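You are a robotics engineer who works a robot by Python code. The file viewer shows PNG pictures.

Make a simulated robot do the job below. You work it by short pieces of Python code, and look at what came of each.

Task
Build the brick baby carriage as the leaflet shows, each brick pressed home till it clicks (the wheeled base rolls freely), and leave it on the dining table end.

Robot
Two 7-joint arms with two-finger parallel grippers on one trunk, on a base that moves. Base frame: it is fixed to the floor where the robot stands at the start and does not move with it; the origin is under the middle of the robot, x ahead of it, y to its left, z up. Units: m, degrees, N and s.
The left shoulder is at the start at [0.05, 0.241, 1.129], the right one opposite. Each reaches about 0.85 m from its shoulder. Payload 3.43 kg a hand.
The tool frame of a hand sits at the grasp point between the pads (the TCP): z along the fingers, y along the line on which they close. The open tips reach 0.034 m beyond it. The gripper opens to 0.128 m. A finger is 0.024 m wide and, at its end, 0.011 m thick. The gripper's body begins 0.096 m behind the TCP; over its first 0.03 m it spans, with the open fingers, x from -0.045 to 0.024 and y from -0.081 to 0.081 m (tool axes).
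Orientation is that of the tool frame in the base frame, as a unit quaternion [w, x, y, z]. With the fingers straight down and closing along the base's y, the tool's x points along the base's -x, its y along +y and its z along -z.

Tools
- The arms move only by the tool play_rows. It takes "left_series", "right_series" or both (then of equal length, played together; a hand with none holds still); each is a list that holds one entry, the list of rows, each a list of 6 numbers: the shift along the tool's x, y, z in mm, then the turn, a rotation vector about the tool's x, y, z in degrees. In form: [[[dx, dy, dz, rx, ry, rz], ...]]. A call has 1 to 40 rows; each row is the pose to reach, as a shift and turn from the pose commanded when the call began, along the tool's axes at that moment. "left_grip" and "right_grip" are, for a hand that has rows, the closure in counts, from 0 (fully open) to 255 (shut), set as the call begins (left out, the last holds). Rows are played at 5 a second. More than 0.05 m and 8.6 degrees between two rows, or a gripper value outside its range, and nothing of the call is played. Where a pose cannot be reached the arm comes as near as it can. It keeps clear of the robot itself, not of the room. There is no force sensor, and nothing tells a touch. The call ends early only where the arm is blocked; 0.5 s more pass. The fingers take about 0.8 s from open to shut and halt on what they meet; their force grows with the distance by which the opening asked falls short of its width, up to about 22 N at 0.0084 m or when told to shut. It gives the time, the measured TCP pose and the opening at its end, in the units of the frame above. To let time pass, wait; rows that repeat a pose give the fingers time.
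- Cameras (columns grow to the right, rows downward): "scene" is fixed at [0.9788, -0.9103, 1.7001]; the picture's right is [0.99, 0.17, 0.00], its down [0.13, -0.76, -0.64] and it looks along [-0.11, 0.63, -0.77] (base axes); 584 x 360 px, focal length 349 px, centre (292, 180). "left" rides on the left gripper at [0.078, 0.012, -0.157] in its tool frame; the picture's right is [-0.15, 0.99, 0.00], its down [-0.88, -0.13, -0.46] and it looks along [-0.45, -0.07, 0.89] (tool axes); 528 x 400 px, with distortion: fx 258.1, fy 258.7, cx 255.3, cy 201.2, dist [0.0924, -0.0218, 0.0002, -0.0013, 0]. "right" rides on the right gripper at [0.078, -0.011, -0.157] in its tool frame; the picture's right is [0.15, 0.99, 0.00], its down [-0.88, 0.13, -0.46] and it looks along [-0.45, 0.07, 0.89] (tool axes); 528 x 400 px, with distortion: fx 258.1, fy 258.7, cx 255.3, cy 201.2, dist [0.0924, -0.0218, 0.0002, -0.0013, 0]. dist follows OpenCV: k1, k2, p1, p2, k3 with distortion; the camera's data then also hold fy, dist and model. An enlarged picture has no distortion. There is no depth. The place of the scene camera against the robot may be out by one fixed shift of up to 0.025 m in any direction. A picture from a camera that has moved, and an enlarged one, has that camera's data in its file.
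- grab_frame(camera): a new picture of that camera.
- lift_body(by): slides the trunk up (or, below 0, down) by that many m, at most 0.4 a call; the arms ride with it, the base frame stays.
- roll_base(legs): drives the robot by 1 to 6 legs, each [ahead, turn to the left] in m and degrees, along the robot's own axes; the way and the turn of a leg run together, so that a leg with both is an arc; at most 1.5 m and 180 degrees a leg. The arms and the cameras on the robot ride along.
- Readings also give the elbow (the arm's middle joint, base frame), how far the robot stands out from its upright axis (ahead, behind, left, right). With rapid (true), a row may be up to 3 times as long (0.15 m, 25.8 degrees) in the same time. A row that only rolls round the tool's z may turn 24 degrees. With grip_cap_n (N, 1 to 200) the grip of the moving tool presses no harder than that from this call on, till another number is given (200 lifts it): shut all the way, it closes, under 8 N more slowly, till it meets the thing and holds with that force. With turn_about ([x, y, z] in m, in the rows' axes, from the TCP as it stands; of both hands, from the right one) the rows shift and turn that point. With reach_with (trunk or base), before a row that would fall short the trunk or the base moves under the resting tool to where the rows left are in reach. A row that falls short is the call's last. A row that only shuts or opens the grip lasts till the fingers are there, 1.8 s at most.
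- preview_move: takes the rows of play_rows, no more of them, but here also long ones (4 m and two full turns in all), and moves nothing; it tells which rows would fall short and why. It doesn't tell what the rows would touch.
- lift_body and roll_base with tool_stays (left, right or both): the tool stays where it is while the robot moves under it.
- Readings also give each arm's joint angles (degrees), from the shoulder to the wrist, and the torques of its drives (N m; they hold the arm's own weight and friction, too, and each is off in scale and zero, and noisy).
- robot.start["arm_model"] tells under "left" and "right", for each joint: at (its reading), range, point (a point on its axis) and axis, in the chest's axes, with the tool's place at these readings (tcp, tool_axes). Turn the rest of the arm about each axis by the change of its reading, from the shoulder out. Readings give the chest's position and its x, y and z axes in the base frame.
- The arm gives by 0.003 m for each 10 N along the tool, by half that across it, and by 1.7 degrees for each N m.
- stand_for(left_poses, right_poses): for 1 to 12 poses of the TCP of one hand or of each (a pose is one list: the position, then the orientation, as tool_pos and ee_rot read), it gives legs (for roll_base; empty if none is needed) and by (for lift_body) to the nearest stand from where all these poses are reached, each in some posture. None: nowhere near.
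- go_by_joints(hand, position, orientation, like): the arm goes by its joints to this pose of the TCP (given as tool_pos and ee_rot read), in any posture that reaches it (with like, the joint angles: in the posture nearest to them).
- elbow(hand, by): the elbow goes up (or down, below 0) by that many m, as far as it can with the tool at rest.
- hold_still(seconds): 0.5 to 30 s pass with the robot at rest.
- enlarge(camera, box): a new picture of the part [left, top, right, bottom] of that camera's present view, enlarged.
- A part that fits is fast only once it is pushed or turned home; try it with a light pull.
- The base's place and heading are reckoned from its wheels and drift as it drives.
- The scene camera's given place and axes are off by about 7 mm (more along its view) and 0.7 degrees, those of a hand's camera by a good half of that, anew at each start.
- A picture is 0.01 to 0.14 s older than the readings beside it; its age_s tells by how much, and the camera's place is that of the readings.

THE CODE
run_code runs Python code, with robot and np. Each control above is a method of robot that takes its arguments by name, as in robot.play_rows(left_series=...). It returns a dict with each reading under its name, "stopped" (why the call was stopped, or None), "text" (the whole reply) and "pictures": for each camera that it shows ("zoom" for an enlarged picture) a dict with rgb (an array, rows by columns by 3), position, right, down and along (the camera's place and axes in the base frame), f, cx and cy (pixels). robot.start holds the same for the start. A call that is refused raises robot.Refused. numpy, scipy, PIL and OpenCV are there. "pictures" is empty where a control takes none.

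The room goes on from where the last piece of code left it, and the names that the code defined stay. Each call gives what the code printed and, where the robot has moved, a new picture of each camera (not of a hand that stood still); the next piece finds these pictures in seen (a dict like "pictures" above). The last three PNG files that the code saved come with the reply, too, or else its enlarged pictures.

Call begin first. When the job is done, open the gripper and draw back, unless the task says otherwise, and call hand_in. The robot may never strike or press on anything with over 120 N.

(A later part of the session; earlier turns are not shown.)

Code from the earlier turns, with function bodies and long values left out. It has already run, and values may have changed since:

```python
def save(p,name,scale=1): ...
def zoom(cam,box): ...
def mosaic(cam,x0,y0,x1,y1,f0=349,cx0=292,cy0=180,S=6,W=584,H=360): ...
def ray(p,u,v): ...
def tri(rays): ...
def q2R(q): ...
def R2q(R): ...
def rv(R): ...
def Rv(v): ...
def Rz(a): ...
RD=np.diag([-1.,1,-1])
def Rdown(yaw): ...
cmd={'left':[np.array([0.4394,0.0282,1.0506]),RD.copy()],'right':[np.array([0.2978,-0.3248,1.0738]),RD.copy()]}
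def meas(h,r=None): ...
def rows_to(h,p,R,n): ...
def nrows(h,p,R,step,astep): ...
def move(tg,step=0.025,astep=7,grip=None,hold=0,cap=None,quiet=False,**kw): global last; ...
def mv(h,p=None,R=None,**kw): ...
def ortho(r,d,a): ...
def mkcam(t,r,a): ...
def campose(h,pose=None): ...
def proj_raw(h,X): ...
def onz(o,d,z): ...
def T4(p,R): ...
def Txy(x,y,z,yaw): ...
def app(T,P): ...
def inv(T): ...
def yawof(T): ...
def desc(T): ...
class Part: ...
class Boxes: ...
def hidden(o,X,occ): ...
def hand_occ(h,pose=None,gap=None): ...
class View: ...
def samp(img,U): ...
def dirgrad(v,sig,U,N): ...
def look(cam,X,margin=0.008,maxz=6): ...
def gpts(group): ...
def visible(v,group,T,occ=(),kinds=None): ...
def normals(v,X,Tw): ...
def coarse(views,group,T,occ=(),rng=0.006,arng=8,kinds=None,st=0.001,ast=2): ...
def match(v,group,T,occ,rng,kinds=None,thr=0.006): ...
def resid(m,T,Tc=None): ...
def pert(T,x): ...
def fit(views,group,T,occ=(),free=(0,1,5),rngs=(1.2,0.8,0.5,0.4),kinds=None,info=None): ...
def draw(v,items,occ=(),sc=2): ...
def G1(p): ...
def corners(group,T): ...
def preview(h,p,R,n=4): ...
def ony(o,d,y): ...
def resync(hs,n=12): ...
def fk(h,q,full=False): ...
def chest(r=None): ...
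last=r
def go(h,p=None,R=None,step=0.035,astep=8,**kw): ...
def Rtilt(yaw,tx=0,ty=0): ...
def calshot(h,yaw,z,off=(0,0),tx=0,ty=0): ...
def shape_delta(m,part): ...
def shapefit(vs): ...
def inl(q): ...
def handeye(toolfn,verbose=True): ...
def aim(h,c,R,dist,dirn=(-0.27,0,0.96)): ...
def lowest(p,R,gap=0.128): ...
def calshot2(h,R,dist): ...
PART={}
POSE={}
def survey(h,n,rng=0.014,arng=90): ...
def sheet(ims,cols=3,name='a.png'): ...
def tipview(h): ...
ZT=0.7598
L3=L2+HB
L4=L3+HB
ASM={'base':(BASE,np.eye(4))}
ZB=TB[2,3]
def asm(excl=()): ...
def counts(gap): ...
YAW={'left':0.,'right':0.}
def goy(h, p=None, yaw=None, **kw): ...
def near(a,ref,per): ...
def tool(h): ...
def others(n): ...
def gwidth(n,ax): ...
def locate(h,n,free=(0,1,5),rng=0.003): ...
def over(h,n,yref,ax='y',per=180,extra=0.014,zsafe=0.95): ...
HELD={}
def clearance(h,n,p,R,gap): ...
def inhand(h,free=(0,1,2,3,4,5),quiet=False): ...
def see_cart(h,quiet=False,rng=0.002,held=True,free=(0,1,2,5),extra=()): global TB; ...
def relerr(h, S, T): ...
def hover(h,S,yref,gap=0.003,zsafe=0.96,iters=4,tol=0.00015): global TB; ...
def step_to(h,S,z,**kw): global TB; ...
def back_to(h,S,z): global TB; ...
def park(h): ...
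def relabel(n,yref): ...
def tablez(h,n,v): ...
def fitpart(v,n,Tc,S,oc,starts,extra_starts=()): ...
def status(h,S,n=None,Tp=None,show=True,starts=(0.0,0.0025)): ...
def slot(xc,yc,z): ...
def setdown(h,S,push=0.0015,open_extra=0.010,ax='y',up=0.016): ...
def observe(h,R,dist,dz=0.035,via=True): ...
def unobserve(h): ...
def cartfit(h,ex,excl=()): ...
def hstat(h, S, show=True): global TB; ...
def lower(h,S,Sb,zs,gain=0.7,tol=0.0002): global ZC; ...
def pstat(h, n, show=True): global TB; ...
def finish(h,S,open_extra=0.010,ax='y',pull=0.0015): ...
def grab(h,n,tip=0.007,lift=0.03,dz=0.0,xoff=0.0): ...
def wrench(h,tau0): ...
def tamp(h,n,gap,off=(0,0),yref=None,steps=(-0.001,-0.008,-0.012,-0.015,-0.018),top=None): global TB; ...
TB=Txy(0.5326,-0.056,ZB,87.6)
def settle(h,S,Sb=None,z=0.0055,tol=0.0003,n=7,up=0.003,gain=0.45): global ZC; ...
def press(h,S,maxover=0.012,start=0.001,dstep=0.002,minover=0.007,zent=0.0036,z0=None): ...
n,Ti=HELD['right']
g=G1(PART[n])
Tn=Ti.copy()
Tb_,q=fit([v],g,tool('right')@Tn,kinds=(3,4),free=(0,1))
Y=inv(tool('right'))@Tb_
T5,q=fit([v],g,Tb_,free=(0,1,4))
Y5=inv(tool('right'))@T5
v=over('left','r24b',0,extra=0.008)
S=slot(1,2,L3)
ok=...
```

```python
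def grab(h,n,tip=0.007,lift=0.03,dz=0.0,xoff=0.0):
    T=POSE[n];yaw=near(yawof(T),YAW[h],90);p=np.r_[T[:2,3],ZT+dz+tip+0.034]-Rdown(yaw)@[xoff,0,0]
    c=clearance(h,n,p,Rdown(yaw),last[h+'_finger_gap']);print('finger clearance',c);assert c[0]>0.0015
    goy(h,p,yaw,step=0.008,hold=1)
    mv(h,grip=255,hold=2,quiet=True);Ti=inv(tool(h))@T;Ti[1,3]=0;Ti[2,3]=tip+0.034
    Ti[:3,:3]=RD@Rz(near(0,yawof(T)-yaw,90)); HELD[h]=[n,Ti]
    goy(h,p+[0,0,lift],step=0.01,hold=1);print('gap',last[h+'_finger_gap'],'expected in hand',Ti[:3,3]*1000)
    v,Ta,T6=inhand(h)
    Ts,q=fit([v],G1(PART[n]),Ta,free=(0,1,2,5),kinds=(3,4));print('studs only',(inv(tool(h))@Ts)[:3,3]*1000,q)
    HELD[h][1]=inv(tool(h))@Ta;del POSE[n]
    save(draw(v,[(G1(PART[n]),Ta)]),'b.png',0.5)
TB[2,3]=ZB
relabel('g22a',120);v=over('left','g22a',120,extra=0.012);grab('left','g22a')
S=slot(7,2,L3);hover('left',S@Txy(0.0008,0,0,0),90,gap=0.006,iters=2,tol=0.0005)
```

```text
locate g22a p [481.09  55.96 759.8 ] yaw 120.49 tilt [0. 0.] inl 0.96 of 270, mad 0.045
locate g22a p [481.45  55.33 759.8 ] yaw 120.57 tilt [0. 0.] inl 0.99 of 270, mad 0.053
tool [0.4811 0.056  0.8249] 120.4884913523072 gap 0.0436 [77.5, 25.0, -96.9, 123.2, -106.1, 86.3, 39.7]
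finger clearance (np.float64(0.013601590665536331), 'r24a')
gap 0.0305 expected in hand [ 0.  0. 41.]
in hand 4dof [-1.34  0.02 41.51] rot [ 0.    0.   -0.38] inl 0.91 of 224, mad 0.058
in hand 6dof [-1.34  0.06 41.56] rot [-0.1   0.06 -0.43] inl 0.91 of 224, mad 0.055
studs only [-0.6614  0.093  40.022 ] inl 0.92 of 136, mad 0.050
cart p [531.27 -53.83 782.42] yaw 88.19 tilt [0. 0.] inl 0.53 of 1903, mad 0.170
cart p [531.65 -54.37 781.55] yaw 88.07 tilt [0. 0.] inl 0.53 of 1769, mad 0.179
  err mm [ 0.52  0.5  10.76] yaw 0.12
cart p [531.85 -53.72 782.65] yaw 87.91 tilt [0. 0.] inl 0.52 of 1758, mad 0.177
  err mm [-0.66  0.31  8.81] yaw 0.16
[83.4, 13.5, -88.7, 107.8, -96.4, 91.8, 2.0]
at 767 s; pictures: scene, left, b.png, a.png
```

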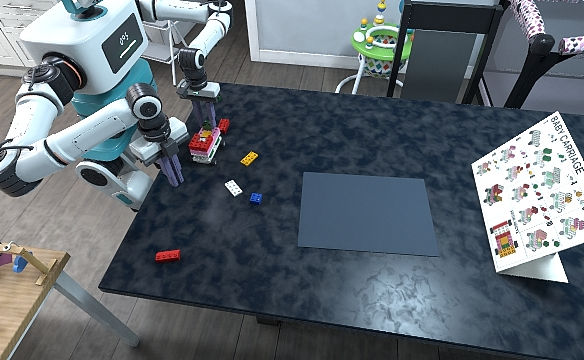

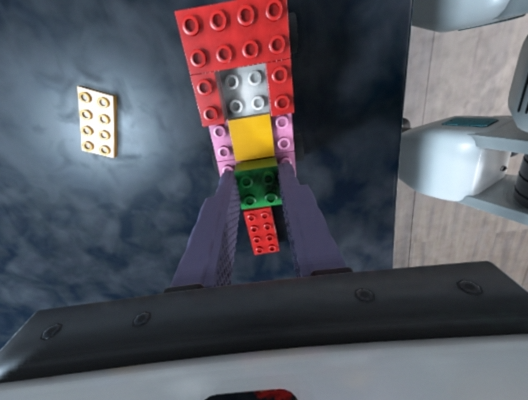

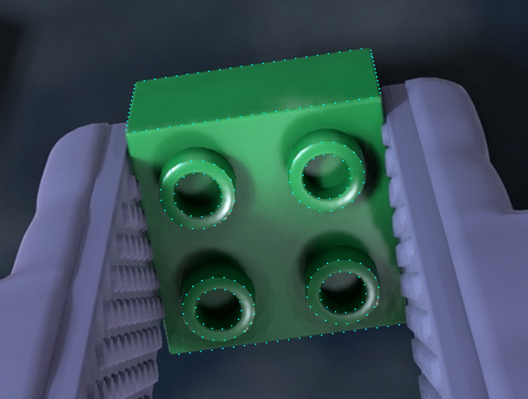

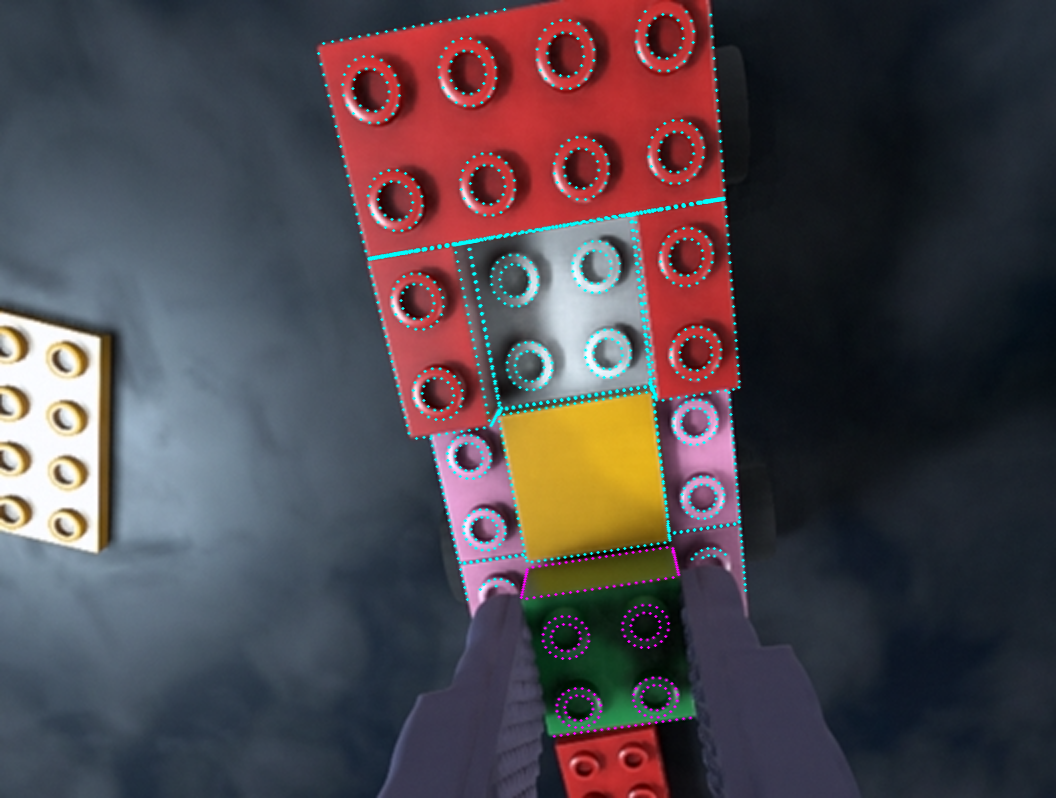

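```python
n,Ti=HELD['left'];ex=[(PART[n],tool('left')@Ti)]
v=look('left',corners(asm(),TB),0.004)
for names in (['p14a','p14b','p24a','w22','tile'],['r24b','r12a','r12b']):
    A=[ASM[k] for k in names];oc=ex+[(p,TB@t) for p,t in asm(names)]
    for free in((0,1,2,5),range(6)):
        T,q=fit([v],A,TB,occ=oc,free=free,rngs=(1.2,0.8,0.6,0.4,0.4));print(names,desc(T),q,np.round(relerr('left',S,T)[0]*1000,2))
```

```text
['p14a', 'p14b', 'p24a', 'w22', 'tile'] p [531.84 -53.69 782.54] yaw 87.78 tilt [0. 0.] inl 0.60 of 796, mad 0.135 [0.11 0.41 8.91]
['p14a', 'p14b', 'p24a', 'w22', 'tile'] p [531.43 -53.24 782.59] yaw 87.83 tilt [ 0.43 -0.46] inl 0.61 of 775, mad 0.130 [0.19 0.41 8.48]
['r24b', 'r12a', 'r12b'] p [531.84 -53.56 783.03] yaw 87.94 tilt [0. 0.] inl 0.57 of 830, mad 0.157 [-0.01  0.27  8.43]
['r24b', 'r12a', 'r12b'] p [531.68 -52.66 783.53] yaw 87.93 tilt [ 0.15 -0.7 ] inl 0.59 of 813, mad 0.143 [-0.15  0.25  7.34]
at 767 s; pictures: 1691_zoom.png
```

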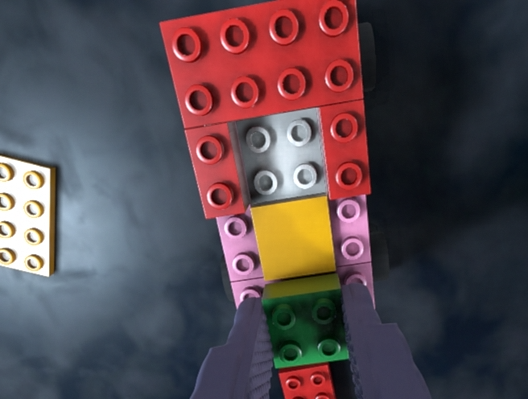

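```python
ok=settle('left',S,S@Txy(0.0002,0,0,0),z=0.0075,tol=0.00028) and press('left',S,start=0.005,dstep=0.002,maxover=0.009,minover=0.007,z0=0.003)
if ok:
    finish('left',S,pull=0);s=tamp('left','g22a',0.008,off=(-0.003,0),steps=(-0.001,-0.008,-0.012,-0.015))
```

```text
settle rel [ 0.28 -0.71  7.67] yaw 0.2 slip -0.1 | cart [530.9 -53.8 782.4] 87.9 tilt [0.3 0.2] | give -0.9 0.49 0.50 0.90
settle rel [ 0.25 -0.67  7.73] yaw 0.2 slip -0.1 | cart [530.7 -53.8 782.1] 87.9 tilt [0.2 0.3] | give 0.6 0.50 0.52 0.90
settle rel [-0.03  0.29  7.2 ] yaw 0.2 slip -0.1 | cart [531.3 -53.5 782.3] 87.9 tilt [0.1 0.3] | give 1.4 0.52 0.53 0.91
settle rel [ 0.4  -0.07  7.36] yaw 0.1 slip -0.1 | cart [531.1 -53.8 782.4] 87.9 tilt [0.2 0.4] | give 0.5 0.51 0.54 0.92
5.0 rel [0.4  0.01 4.91] yaw 0.2 slip -0.1 | cart [531.2 -53.9 782.4] 87.9 tilt [0.3 0.2] | give 0.4 0.51 0.50 0.91
3.0 rel [ 0.42 -0.09  2.87] yaw 0.1 slip -0.1 | cart [531.1 -53.9 782.4] 88.0 tilt [0.1 0.4] | give -0.3 0.51 0.51 0.90
1.0 rel [ 0.42 -0.18  2.46] yaw 0.1 slip -0.1 | cart [531.1 -53.9 780.9] 88.0 tilt [0.2 0.3] | give 1.2 0.50 0.51 0.91
-1.0 rel [ 0.41 -0.16  2.35] yaw 0.1 slip -0.1 | cart [531.1 -53.9 779. ] 88.0 tilt [0.3 0.3] | give 4.6 0.50 0.51 0.90
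-3.0 rel [ 0.42 -0.11  2.04] yaw 0.1 slip -0.1 | cart [531.2 -53.9 777.3] 88.0 tilt [0.4 0.1] | give 6.2 0.49 0.51 0.89
-5.0 rel [ 0.41 -0.15  0.37] yaw 0.1 slip -0.1 | cart [531.1 -53.9 777. ] 88.0 tilt [0.5 0.1] | give 6.1 0.49 0.49 0.87
-7.0 rel [ 0.41 -0.14 -0.74] yaw 0.1 slip -0.1 | cart [531.1 -53.9 776.1] 88.0 tilt [0.2 0.3] | give 5.7 0.50 0.50 0.91
-9.0 rel [ 0.41 -0.14 -0.78] yaw 0.1 slip -0.1 | cart [531.1 -53.9 774.1] 88.0 tilt [0.2 0.4] | give 7.7 0.49 0.50 0.92
HOME travel 3.8
after g22a z 0.10 0.82 | free [ 0.43  0.01 -1.09] [0.1 0.  0.2] 0.87 | cart [531.3 -54.4 781.5] 87.8 tilt [-0.1  0.1] 0.52 | give 1.2
  g22a -1: tips -0.05 (0.06) give 1.8 F [-1. -1. -3.] tilt [-0.2  0.2] xy [531.3 -54.4] 0.57
  g22a -8: tips -0.14 (-0.01) give 8.6 F [  1.  -1. -16.] tilt [-0.   0.2] xy [531.3 -54.3] 0.57
  g22a -12: tips -0.21 (-0.09) give 11.3 F [  2.  -2. -25.] tilt [0.1 0.2] xy [531.3 -54.3] 0.57
  g22a -15: tips -0.19 (-0.14) give 14.3 F [  2.  -1. -32.] tilt [0.1 0.1] xy [531.3 -54.3] 0.58
after g22a z -0.13 0.81 | free [ 1.53 -0.33 -3.21] [-0.  -1.4  0.1] 0.90 | cart [531.5 -54.4 781.5] 88.1 tilt [-0.1 -0.1] 0.58 | give 0.9
at 794 s; pictures: scene, left, a.png
```

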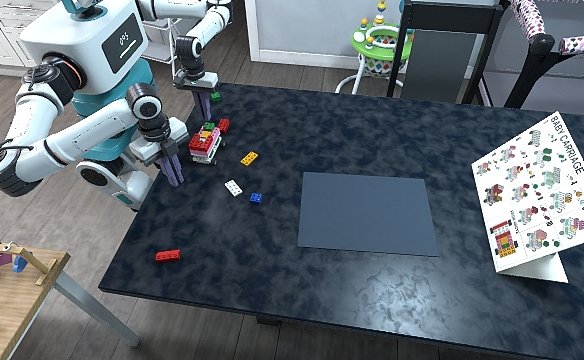

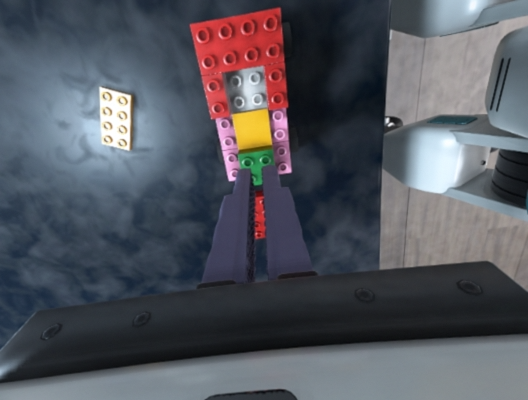

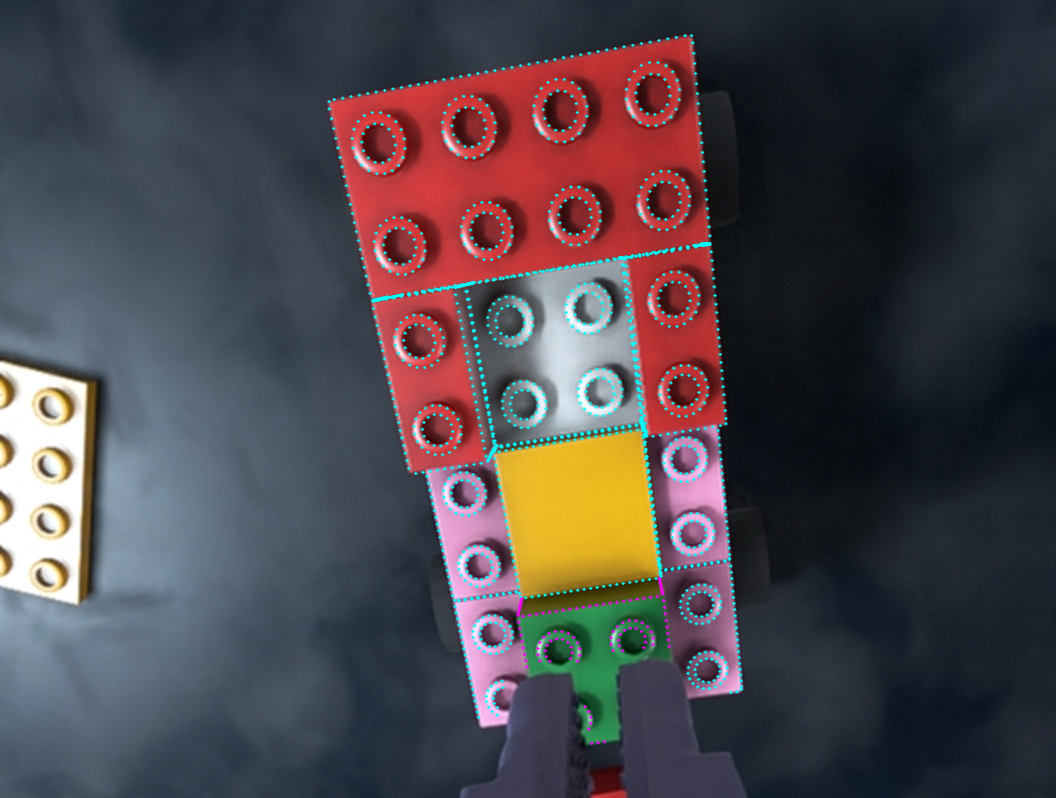

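```python
park('left')
v=over('right','slope',-250);T=tablez('right','slope',v)
save(draw(v,[(G1(PART['slope']),T)]),'a.png')
```

```text
locate slope p [ 547.77 -483.22  759.8 ] yaw -71.97 tilt [0. 0.] inl 0.74 of 306, mad 0.084
locate slope p [ 547.55 -483.68  759.8 ] yaw -72.04 tilt [0. 0.] inl 0.73 of 306, mad 0.100
tool [ 0.5478 -0.4832  0.8249] -251.96760737832386 gap 0.0775 [63.9, 86.5, -79.4, 103.3, -95.0, 75.3, 89.1]
z free p [ 547.45 -483.51  759.09] yaw -72.03 tilt [0. 0.] inl 0.73 of 306, mad 0.088
at 806 s; pictures: scene, right, left, a.png
```

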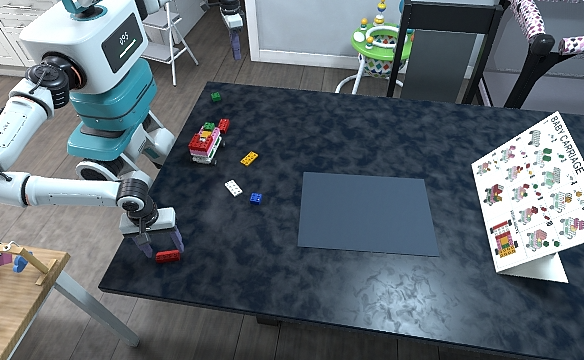

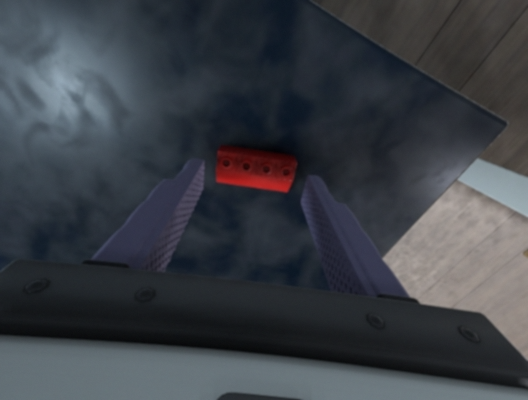

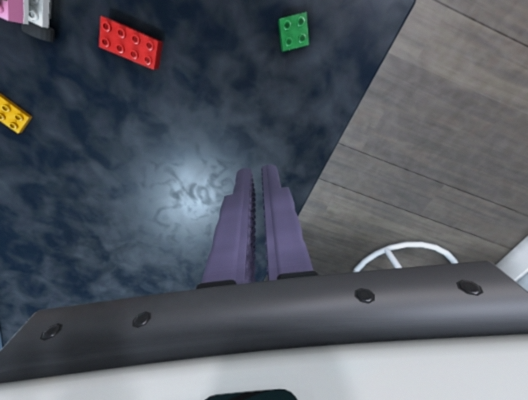

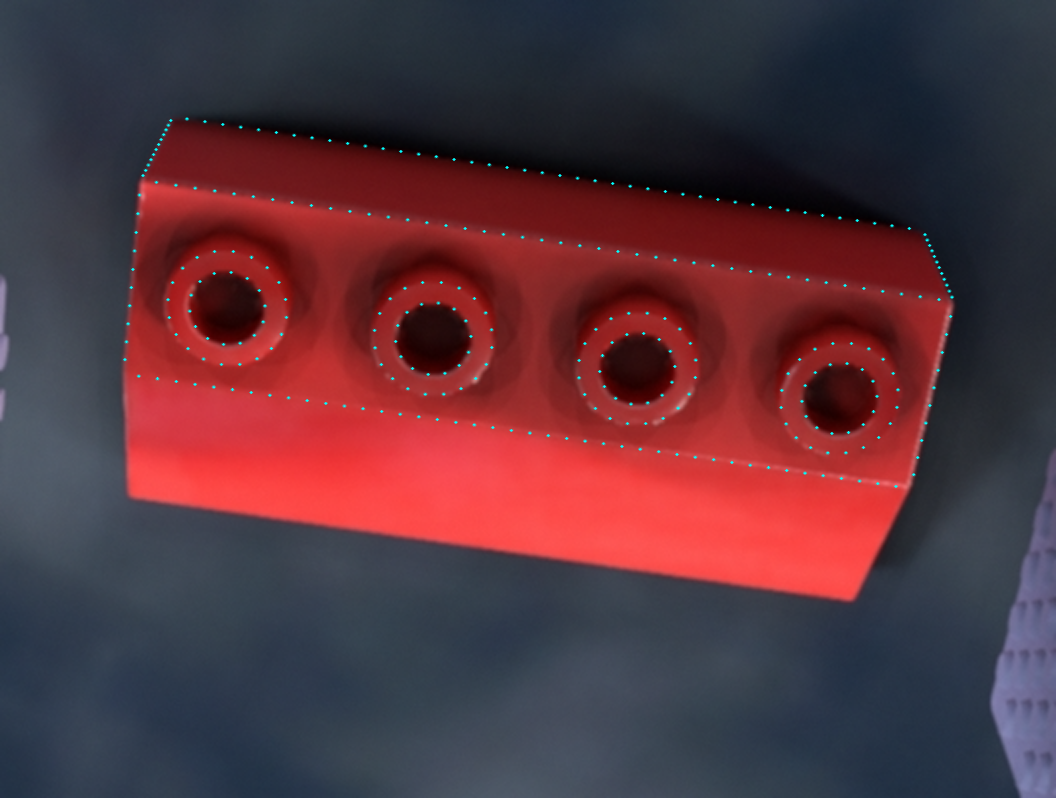

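```python
grab('right','slope',tip=0.0025)
S=slot(1,2,L4);hover('right',S,-90,gap=0.004,iters=1,zsafe=0.97);print(YAW, yawof(tool('right')@HELD['right'][1]))
```

```text
finger clearance (np.float64(0.23740869335704134), 'wp')
gap 0.0627 expected in hand [ 0.   0.  36.5]
in hand 4dof [-0.8   0.4  37.47] rot [ 0.    0.   -0.01] inl 0.69 of 287, mad 0.064
in hand 6dof [-0.78  0.37 37.47] rot [0.09 0.07 0.01] inl 0.70 of 287, mad 0.068
studs only [-0.6288  0.3724 36.943 ] inl 0.82 of 136, mad 0.070
cart p [531.86 -54.23 781.55] yaw 88.28 tilt [0. 0.] inl 0.53 of 1803, mad 0.173
cart p [530.67 -54.52 781.25] yaw 88.04 tilt [0. 0.] inl 0.54 of 1692, mad 0.162
  err mm [ 0.33 -1.38  8.2 ] yaw 0.24
[81.3, 34.1, -84.5, 121.5, -95.9, 94.2, -1.5]
{'left': np.float64(30.0), 'right': np.float64(-91.7366150070981)} 88.27666259879607
at 818 s; pictures: scene, right, b.png, a.png
```

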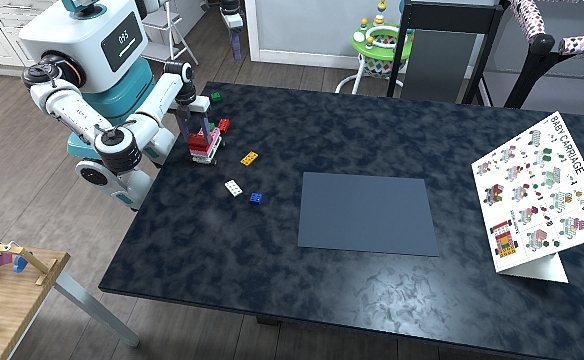

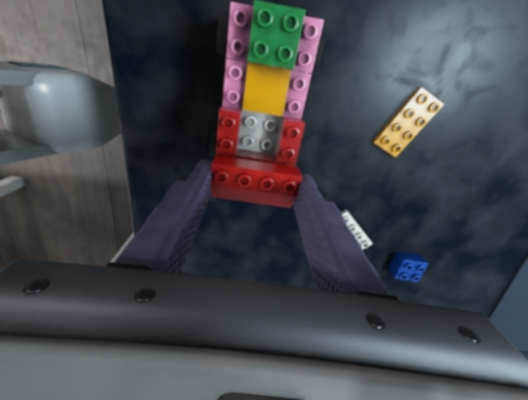

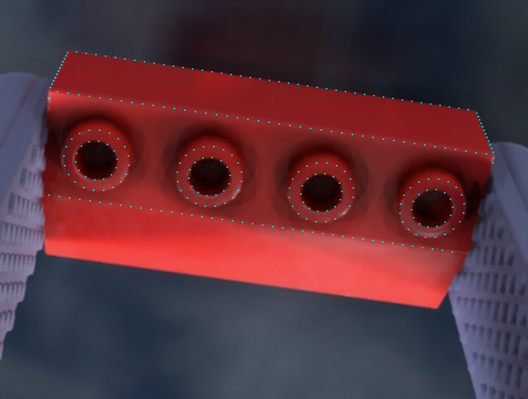

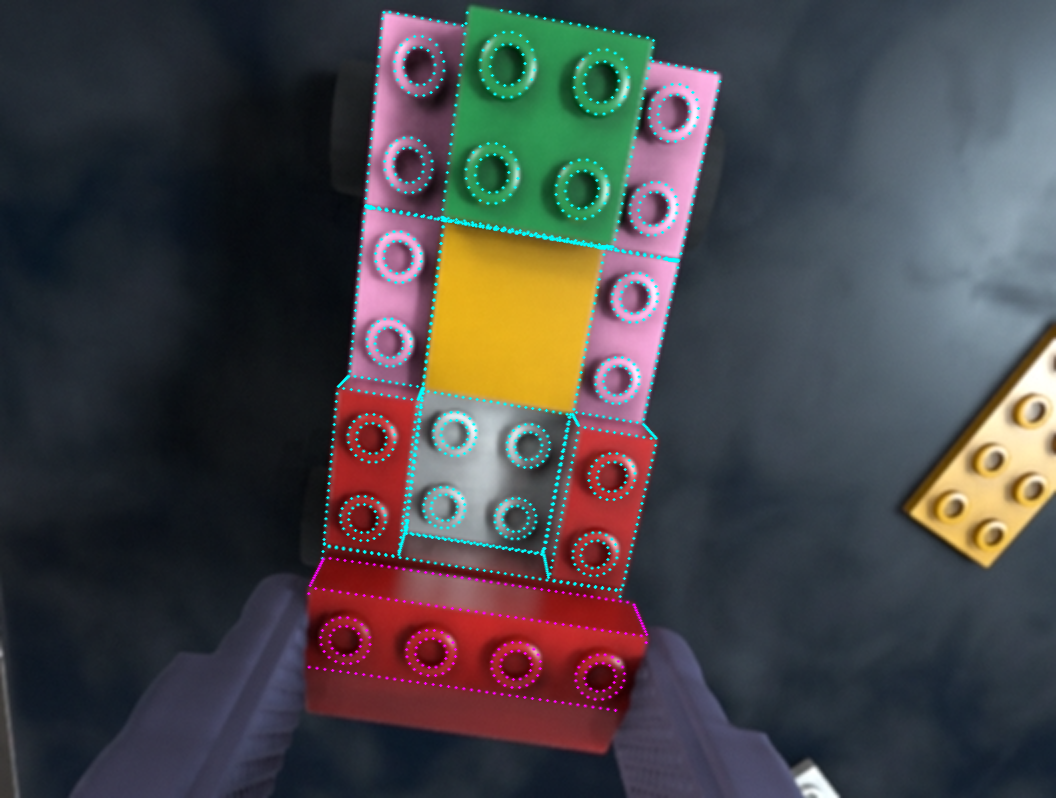

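```python
ok=settle('right',S,z=0.0055) and press('right',S,maxover=0.015,minover=0.013)
```

```text
settle rel [ 0.43 -0.29  4.97] yaw 0.3 slip 0.0 | cart [530.9 -54.8 781.8] 88.0 tilt [ 0.2 -0.2] | give 0.9 0.51 0.51 0.93
settle rel [ 0.36 -0.19  5.49] yaw 0.3 slip 0.0 | cart [530.8 -54.9 781.9] 88.0 tilt [ 0.2 -0.1] | give 1.6 0.52 0.51 0.93
settle rel [ 0.27 -0.29  5.93] yaw 0.3 slip 0.0 | cart [530.6 -55.  781.5] 88.0 tilt [ 0.2 -0.1] | give 0.9 0.52 0.51 0.93
1.0 rel [-0.24 -0.28  2.71] yaw 0.2 slip 0.0 | cart [530.6 -54.5 779.8] 88.0 tilt [0.2 0. ] | give 1.5 0.51 0.50 0.94
-1.0 rel [-0.19 -0.32  2.49] yaw 0.3 slip 0.0 | cart [530.6 -54.5 778. ] 88.0 tilt [0.3 0.2] | give 3.3 0.50 0.50 0.94
-3.0 rel [-0.22 -0.31  2.43] yaw 0.2 slip 0.0 | cart [530.6 -54.5 776.1] 88.0 tilt [0.5 0.2] | give 7.0 0.50 0.51 0.93
-5.0 rel [-0.2  -0.32  2.33] yaw 0.2 slip 0.0 | cart [530.6 -54.5 774.2] 88.0 tilt [0.4 0.2] | give 8.9 0.51 0.51 0.94
-7.0 rel [-0.2  -0.39  2.22] yaw 0.2 slip 0.0 | cart [530.5 -54.5 772.3] 88.0 tilt [0.6 0.1] | give 9.2 0.48 0.50 0.94
-9.0 rel [-0.19 -0.32 -0.17] yaw 0.2 slip 0.0 | cart [530.5 -54.5 772.7] 88.1 tilt [0.6 0.3] | give 10.0 0.49 0.50 0.94
-11.0 rel [-0.19 -0.31 -0.22] yaw 0.2 slip 0.0 | cart [530.5 -54.5 770.7] 88.1 tilt [0.6 0.2] | give 11.9 0.49 0.52 0.93
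-13.0 rel [-0.09 -0.4  -1.15] yaw 0.2 slip 0.1 | cart [530.5 -54.6 769.7] 88.1 tilt [0.6 0.3] | give 13.2 0.47 0.51 0.83
-15.0 rel [-0.07 -0.46 -1.08] yaw 0.2 slip 1.2 | cart [530.4 -54.6 768.7] 88.1 tilt [0.7 0.4] | give 13.6 0.46 0.49 0.81
HOME travel 3.8
at 831 s; pictures: scene, right, a.png
```

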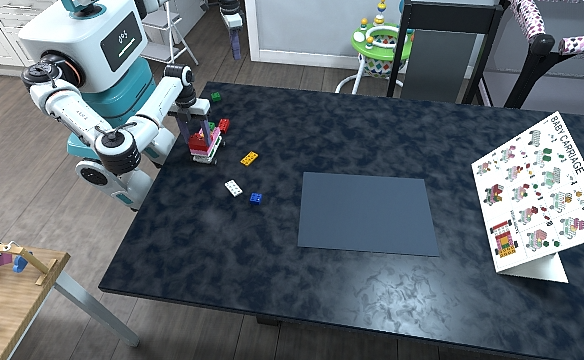

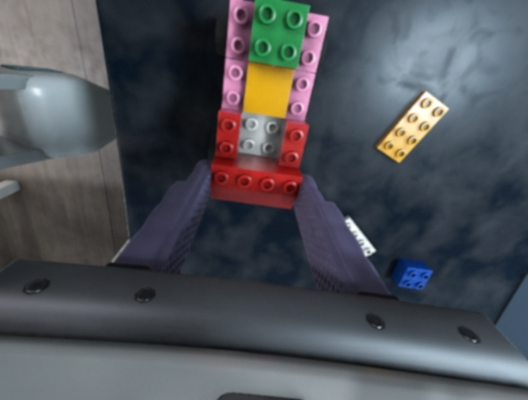

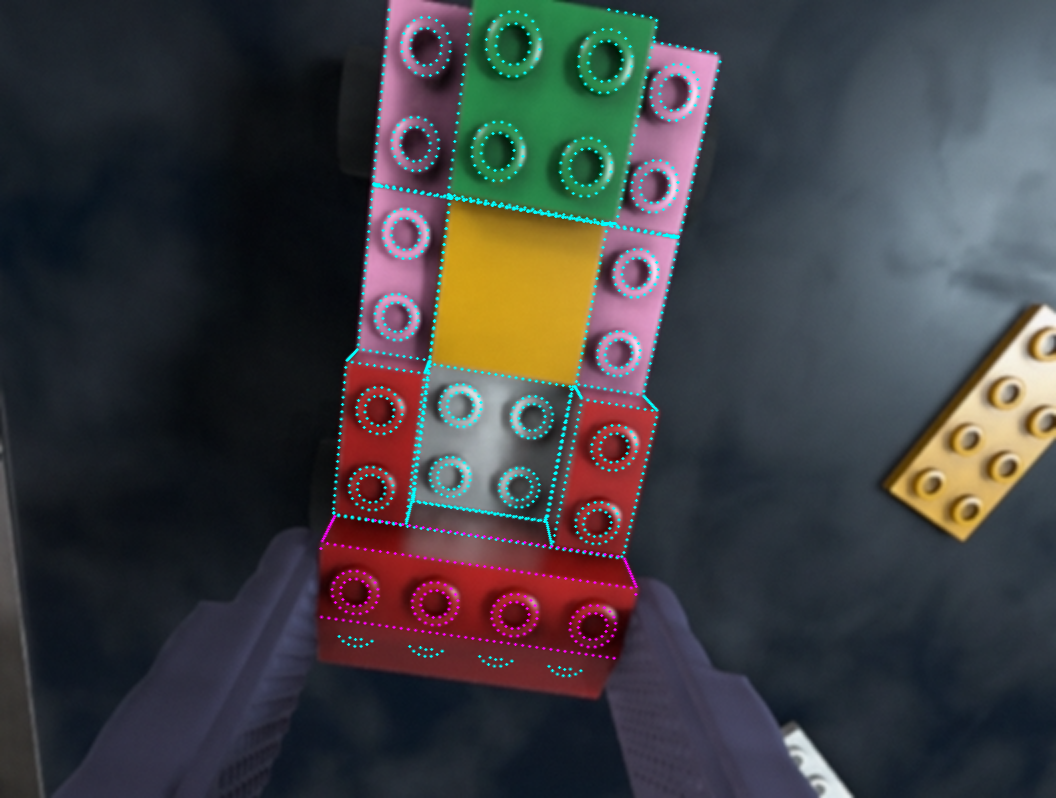

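```python
finish('right',S,pull=0);s=tamp('right','slope',0.038,off=(0.002,0),steps=(-0.001,-0.012,-0.017,-0.021))
park('right')
v=over('left','r24a',0,extra=0.012);grab('left','r24a')
S=slot(3,2,L4);hover('left',S@Txy(0.0016,0,0,0),90,gap=0.022,iters=2,tol=0.0005,zsafe=0.98)
```

```text
after slope z -0.69 0.89 | free [ 0.21  0.15 -0.56] [ 0.3 -0.4 -0.1] 0.94 | cart [530.8 -54.7 781.9] 88.4 tilt [-0.1 -0.3] 0.49 | give 1.1
  slope -1: tips -0.07 (0.42) give 0.8 F [-1.  1. -3.] tilt [-0.  -0.6] xy [530.  -54.4] 0.50
  slope -12: tips 0.27 (-0.13) give 11.4 F [  0.   1. -25.] tilt [0.2 0.4] xy [529.8 -54.8] 0.48
  slope -17: tips 0.32 (-0.24) give 16.1 F [  1.  -0. -34.] tilt [0.2 0.7] xy [529.8 -54.9] 0.47
  slope -21: tips 0.41 (-0.25) give 20.1 F [  2.  -0. -43.] tilt [0.3 0.9] xy [529.8 -55. ] 0.44
after slope z -0.94 0.81 | free [ 0.25 -0.16 -0.55] [-0.1 -0.3  0.1] 0.91 | cart [530.3 -54.4 782.5] 88.6 tilt [-0.  -0.3] 0.48 | give 0.3
locate r24a p [545.6   91.35 759.8 ] yaw 1.15 tilt [0. 0.] inl 0.80 of 465, mad 0.100
locate r24a p [546.5   91.31 759.8 ] yaw 1.11 tilt [0. 0.] inl 0.74 of 465, mad 0.089
tool [0.5456 0.0914 0.8249] 1.1533334619658333 gap 0.0761 [73.5, 31.9, -89.1, 115.4, -106.1, 88.9, -95.2]
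finger clearance (np.float64(0.03154410356019892), 'cart')
gap 0.0627 expected in hand [ 0.  0. 41.]
in hand 4dof [ 1.09  0.02 40.96] rot [0.   0.   0.03] inl 0.83 of 426, mad 0.077
in hand 6dof [ 1.09  0.08 40.93] rot [-0.13 -0.03 -0.02] inl 0.84 of 426, mad 0.076
studs only [ 1.4654  0.0737 40.1409] inl 0.92 of 272, mad 0.062
cart p [531.07 -53.27 782.67] yaw 88.37 tilt [0. 0.] inl 0.60 of 1265, mad 0.113
cart p [530.5  -53.92 782.87] yaw 88.64 tilt [0. 0.] inl 0.65 of 1291, mad 0.110
  err mm [ 0.66 -0.48 25.71] yaw -0.28
cart p [529.95 -53.67 782.11] yaw 88.45 tilt [0. 0.] inl 0.64 of 1286, mad 0.105
  err mm [-0.24 -0.6  26.66] yaw 0.19
[90.9, 2.4, -88.9, 98.0, -89.1, 91.0, 4.3]
at 865 s; pictures: scene, right, left, b.png, a.png
```

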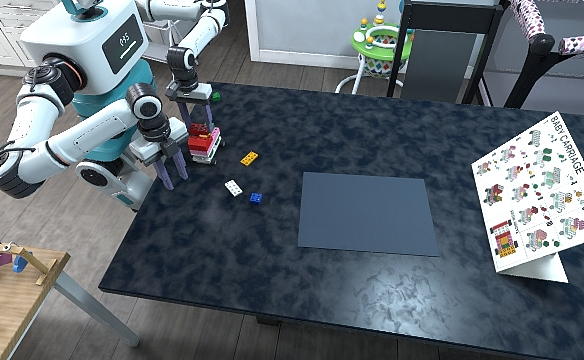

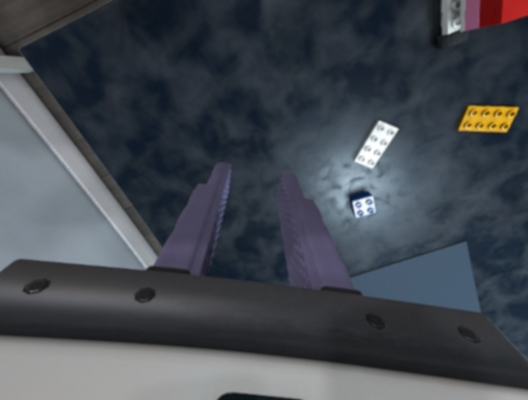

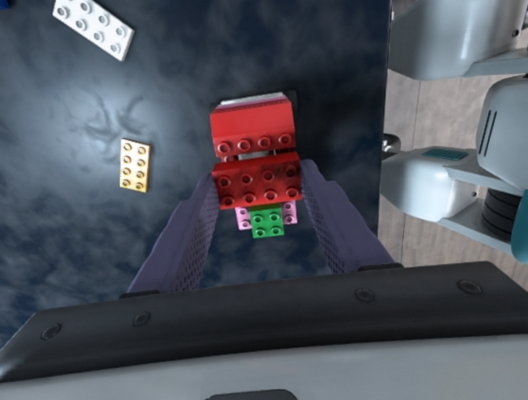

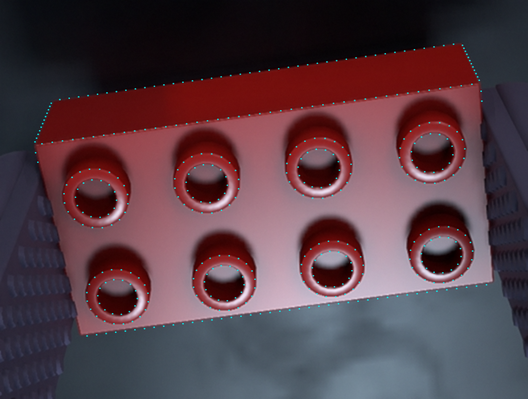

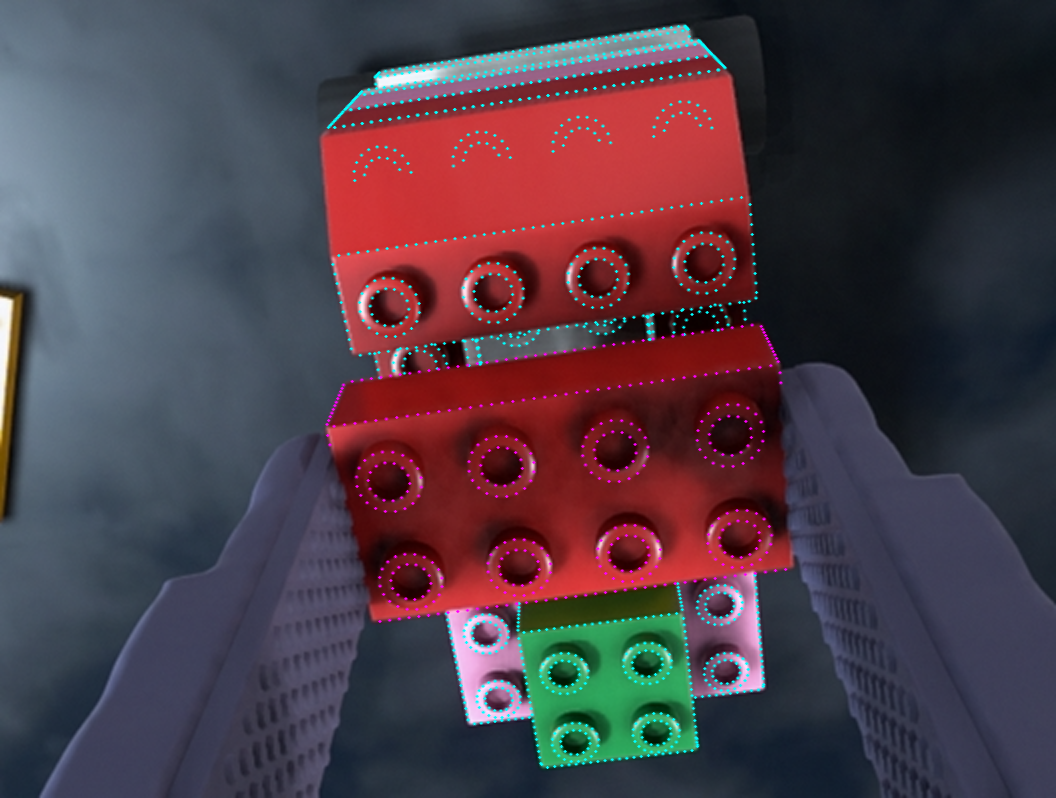

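```python
sl=PART['slope'];e_=0.00015
bx=[([e_,-sl.b+e_,e_],[sl.a-e_,sl.b-e_,sl.H-e_])]+[([-sl.a*(1-f)+e_,-sl.b+e_,e_],[sl.a-e_,sl.b-e_,0.003+f*0.016]) for f in(0,0.1,0.2,0.35,0.5,0.75)]
sl.boxes=lambda: bx
s=hstat('left',S)
ok=lower('left',S,S@Txy(0.0012,0,0,0),[0.013],gain=0.7) and settle('left',S,S@Txy(0.0001,0,0,0),z=0.0055) and press('left',S,maxover=0.011,minover=0.009)
if ok:
    finish('left',S,pull=0);s=tamp('left','r24a',0.038,steps=(-0.001,-0.012,-0.017,-0.021))
```

```text
rel [ 1.34 -0.56 26.6 ] yaw 0.2 slip -0.1 | cart [530.  -53.7 782.1] 88.4 tilt [0.2 0. ] | give -0.2 0.67 0.68 0.89
13.0 rel [ 1.59  0.5  12.75] yaw 0.2 slip -0.1 | cart [530.6 -53.9 782.3] 88.5 tilt [0.1 0. ] | give -0.4 0.68 0.69 0.82
settle rel [0.85 0.15 5.73] yaw 0.2 slip -0.1 | cart [530.5 -54.2 782. ] 88.5 tilt [0.2 0. ] | give 0.8 0.67 0.68 0.81
settle rel [-0.19  0.78  5.15] yaw 0.1 slip -0.1 | cart [531.2 -53.5 782.3] 88.5 tilt [0.2 0. ] | give -0.6 0.66 0.67 0.81
settle rel [ 0.22 -0.86  5.31] yaw 0.2 slip -0.1 | cart [529.9 -53.8 782.4] 88.5 tilt [0.2 0. ] | give 0.6 0.65 0.67 0.81
settle rel [ 0.27 -0.73  5.86] yaw 0.2 slip -0.1 | cart [529.6 -53.8 781.9] 88.5 tilt [0.2 0. ] | give 1.0 0.65 0.66 0.81
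settle rel [ 0.25 -0.22  5.77] yaw 0.2 slip -0.1 | cart [529.8 -53.9 781.6] 88.5 tilt [0.2 0. ] | give 0.8 0.67 0.68 0.80
1.0 rel [-0.13 -0.03  2.88] yaw 0.1 slip -0.1 | cart [530.  -53.5 779.6] 88.6 tilt [ 0.2 -0.1] | give 2.7 0.64 0.67 0.86
-1.0 rel [-0.17 -0.03  2.74] yaw 0.1 slip -0.1 | cart [530.  -53.5 777.8] 88.6 tilt [ 0.3 -0.1] | give 4.5 0.62 0.67 0.86
-3.0 rel [-0.18 -0.05  0.41] yaw 0.1 slip -0.0 | cart [530.  -53.5 778.1] 88.6 tilt [ 0.3 -0.2] | give 4.6 0.61 0.66 0.86
-5.0 rel [-0.17 -0.03  0.02] yaw 0.1 slip -0.0 | cart [530.  -53.5 776.6] 88.6 tilt [ 0.3 -0.2] | give 6.1 0.61 0.65 0.84
-7.0 rel [-0.16 -0.02 -0.02] yaw 0.1 slip -0.0 | cart [530.  -53.5 774.6] 88.6 tilt [ 0.2 -0.1] | give 7.7 0.62 0.66 0.84
-9.0 rel [-0.14 -0.01 -0.06] yaw 0.1 slip -0.0 | cart [530.  -53.5 772.6] 88.6 tilt [ 0.2 -0.1] | give 9.6 0.63 0.66 0.85
HOME travel 2.9
after r24a z -0.40 0.89 | free [-0.67  0.05  0.2 ] [0.1 1.1 0.1] 0.94 | cart [530.6 -54.1 782.4] 88.6 tilt [ 0.2 -0. ] 0.67 | give 0.1
  r24a -1: tips 0.22 (0.26) give 2.4 F [ 0. -0. -3.] tilt [ 0.1 -0.1] xy [530.8 -54.1] 0.67
  r24a -12: tips -0.04 (0.08) give 13.6 F [  1.  -0. -29.] tilt [ 0.1 -0.2] xy [530.8 -53.9] 0.61
  r24a -17: tips -0.07 (0.08) give 18.5 F [  1.  -2. -38.] tilt [ 0.1 -0.3] xy [530.8 -53.8] 0.61
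  r24a -21: tips -0.11 (0.09) give 22.3 F [  1.  -1. -46.] tilt [ 0.1 -0.4] xy [530.8 -53.8] 0.59
after r24a z -0.44 0.91 | free [-0.66  0.16  0.28] [0.4 0.9 0.2] 0.84 | cart [530.2 -54.3 781.5] 88.5 tilt [0.1 0. ] 0.66 | give 1.0
at 896 s; pictures: scene, left, a.png
```

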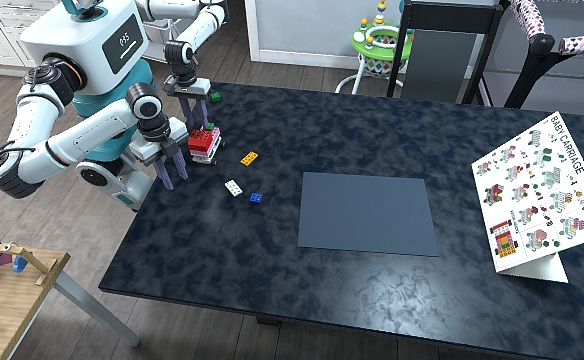

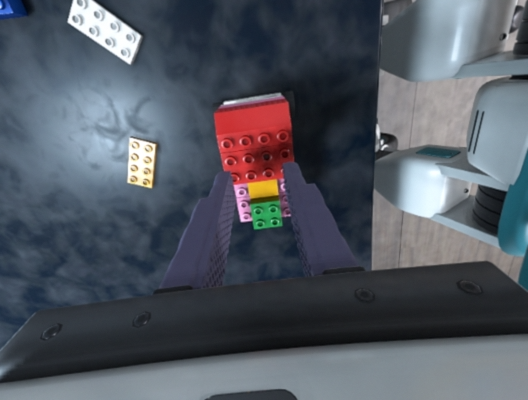

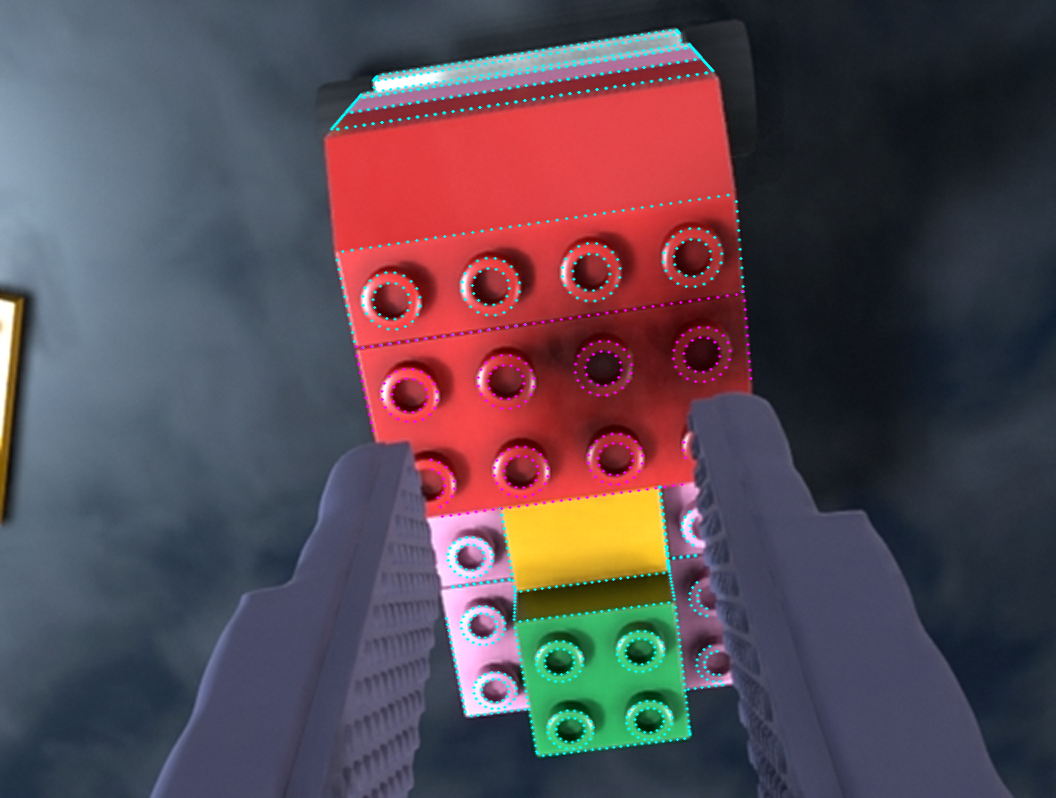

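```python
TB[2,3]=ZB
goy('left',[*cmd['left'][0][:2],0.99])
relabel('g22b',110);v=over('left','g22b',110,extra=0.014,zsafe=0.99);grab('left','g22b',xoff=-0.004)
goy('left',[0.52,0.2,0.98],90)
def holdpose(T):
    R=Rtilt(yawof(T)-180,0,55);return app(T,np.array([-0.036,0,0.076])),R
p,R=holdpose(TB);d=R[:,2]
goy('right',[0.53,-0.25,1.0],-90,grip=counts(0.092))
go('right',p-d*0.10,R,quiet=True,hold=1);print('lowest',lowest(p,R))
v,T,q=see_cart('right',rng=0.003);TB=T;save(draw(v,[(asm(),T)]),'a.png')
```

```text
locate g22b p [459.78 271.95 759.8 ] yaw 122.86 tilt [0. 0.] inl 0.95 of 270, mad 0.057
locate g22b p [459.18 270.86 759.8 ] yaw 122.66 tilt [0. 0.] inl 0.96 of 269, mad 0.065
tool [0.4598 0.2719 0.8249] 122.85690408268911 gap 0.0457 [69.2, 74.6, -91.4, 139.1, -110.2, 80.4, 9.4]
finger clearance (np.float64(0.23077681856384716), 'cart')
gap 0.0307 expected in hand [-4.  0. 41.]
in hand 4dof [-4.1   0.02 40.68] rot [ 0.    0.   -0.33] inl 0.94 of 202, mad 0.061
in hand 6dof [-4.13  0.1  40.47] rot [-0.17 -0.32 -0.38] inl 0.88 of 202, mad 0.038
studs only [-3.6426  0.0734 39.7024] inl 0.98 of 136, mad 0.040
lowest 0.8292452292713385
cart p [530.62 -53.1  781.66] yaw 88.30 tilt [0. 0.] inl 0.39 of 1538, mad 0.234
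at 911 s; pictures: scene, right, left, b.png, a.png
```

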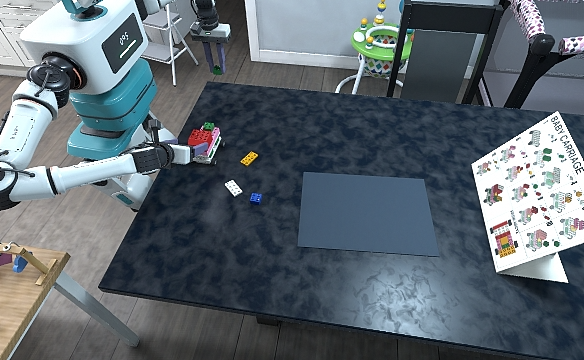

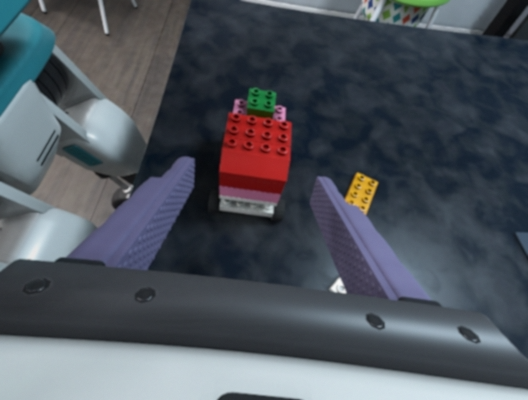

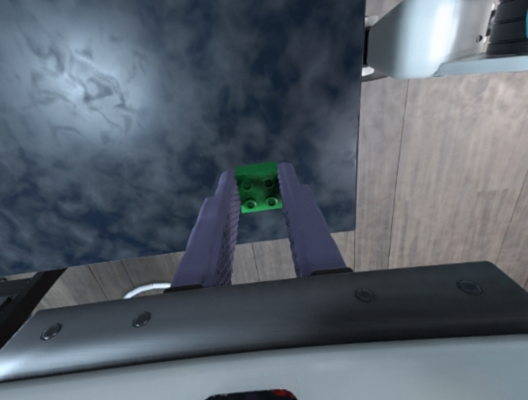

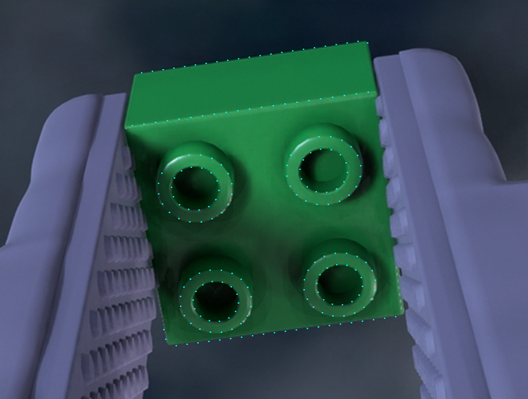

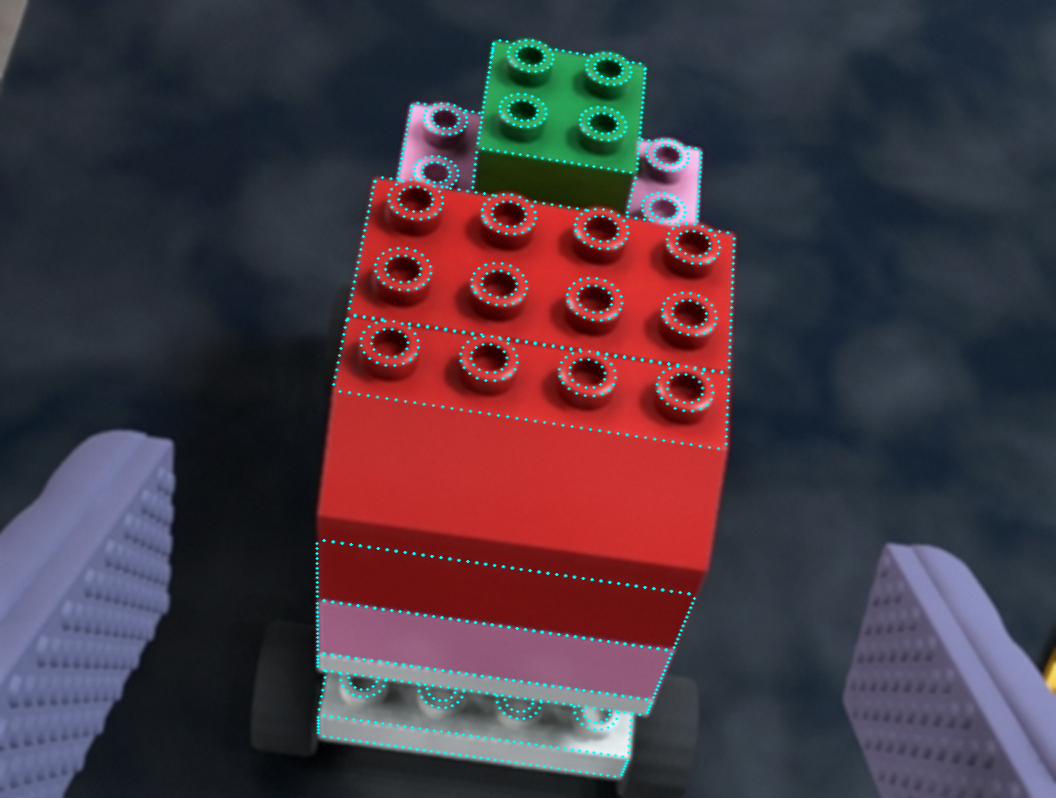

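```python
p,R=holdpose(TB);d=R[:,2]
go('right',p-d*0.03,R,step=0.012,quiet=True,hold=1)
v,T,q=see_cart('right',rng=0.003);TB=T;p,R=holdpose(TB)
go('right',p,R,step=0.008,quiet=True,hold=1,grip=counts(0.074))
for i in range(3):
    v,T,q=see_cart('right',rng=0.002);TB=T
    c=app(inv(tool('right')),app(TB,np.array([-0.03,0,0.07])));a=rv((inv(tool('right'))@TB)[:3,:3]@(holdpose(np.eye(4))[1]));print('centre in tool',c*1000,a)
    if abs(c[1]-0.0003)<0.0005: break
    mv('right',cmd['right'][0]+cmd['right'][1][:,1]*(c[1]-0.0003)*0.7,hold=2,quiet=True)
mv('right',grip=counts(0.066),hold=3,quiet=True);mv('right',grip=255,hold=3)
v,T,q=see_cart('right',rng=0.002);TB=T;save(draw(v,[(asm(),T)]),'a.png')
```

```text
cart p [531.73 -53.79 781.25] yaw 88.53 tilt [0. 0.] inl 0.45 of 1565, mad 0.208
cart p [530.31 -54.24 781.23] yaw 88.83 tilt [0. 0.] inl 0.53 of 1444, mad 0.181
centre in tool [-1.7683 -1.2458  7.9631] [ 0.2496  0.     -0.1748]
cart p [530.25 -54.09 780.79] yaw 88.86 tilt [0. 0.] inl 0.52 of 1447, mad 0.185
centre in tool [-2.0417 -0.213   8.3373] [ 0.2661  0.     -0.1863]
cart p [529.9  -54.04 780.9 ] yaw 88.84 tilt [0. 0.] inl 0.51 of 1446, mad 0.183
centre in tool [-1.9292 -0.2156  8.3165] [ 0.254   0.     -0.1779]
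right cmd [ 0.529  -0.0897  0.8572] err mm [-0.7 -1.3 -0.2] rot [-0.02  0.13 -0.01] gap 0.0636
cart p [530.3  -53.63 780.86] yaw 88.47 tilt [0. 0.] inl 0.53 of 1419, mad 0.176
at 919 s; pictures: scene, right, a.png
```

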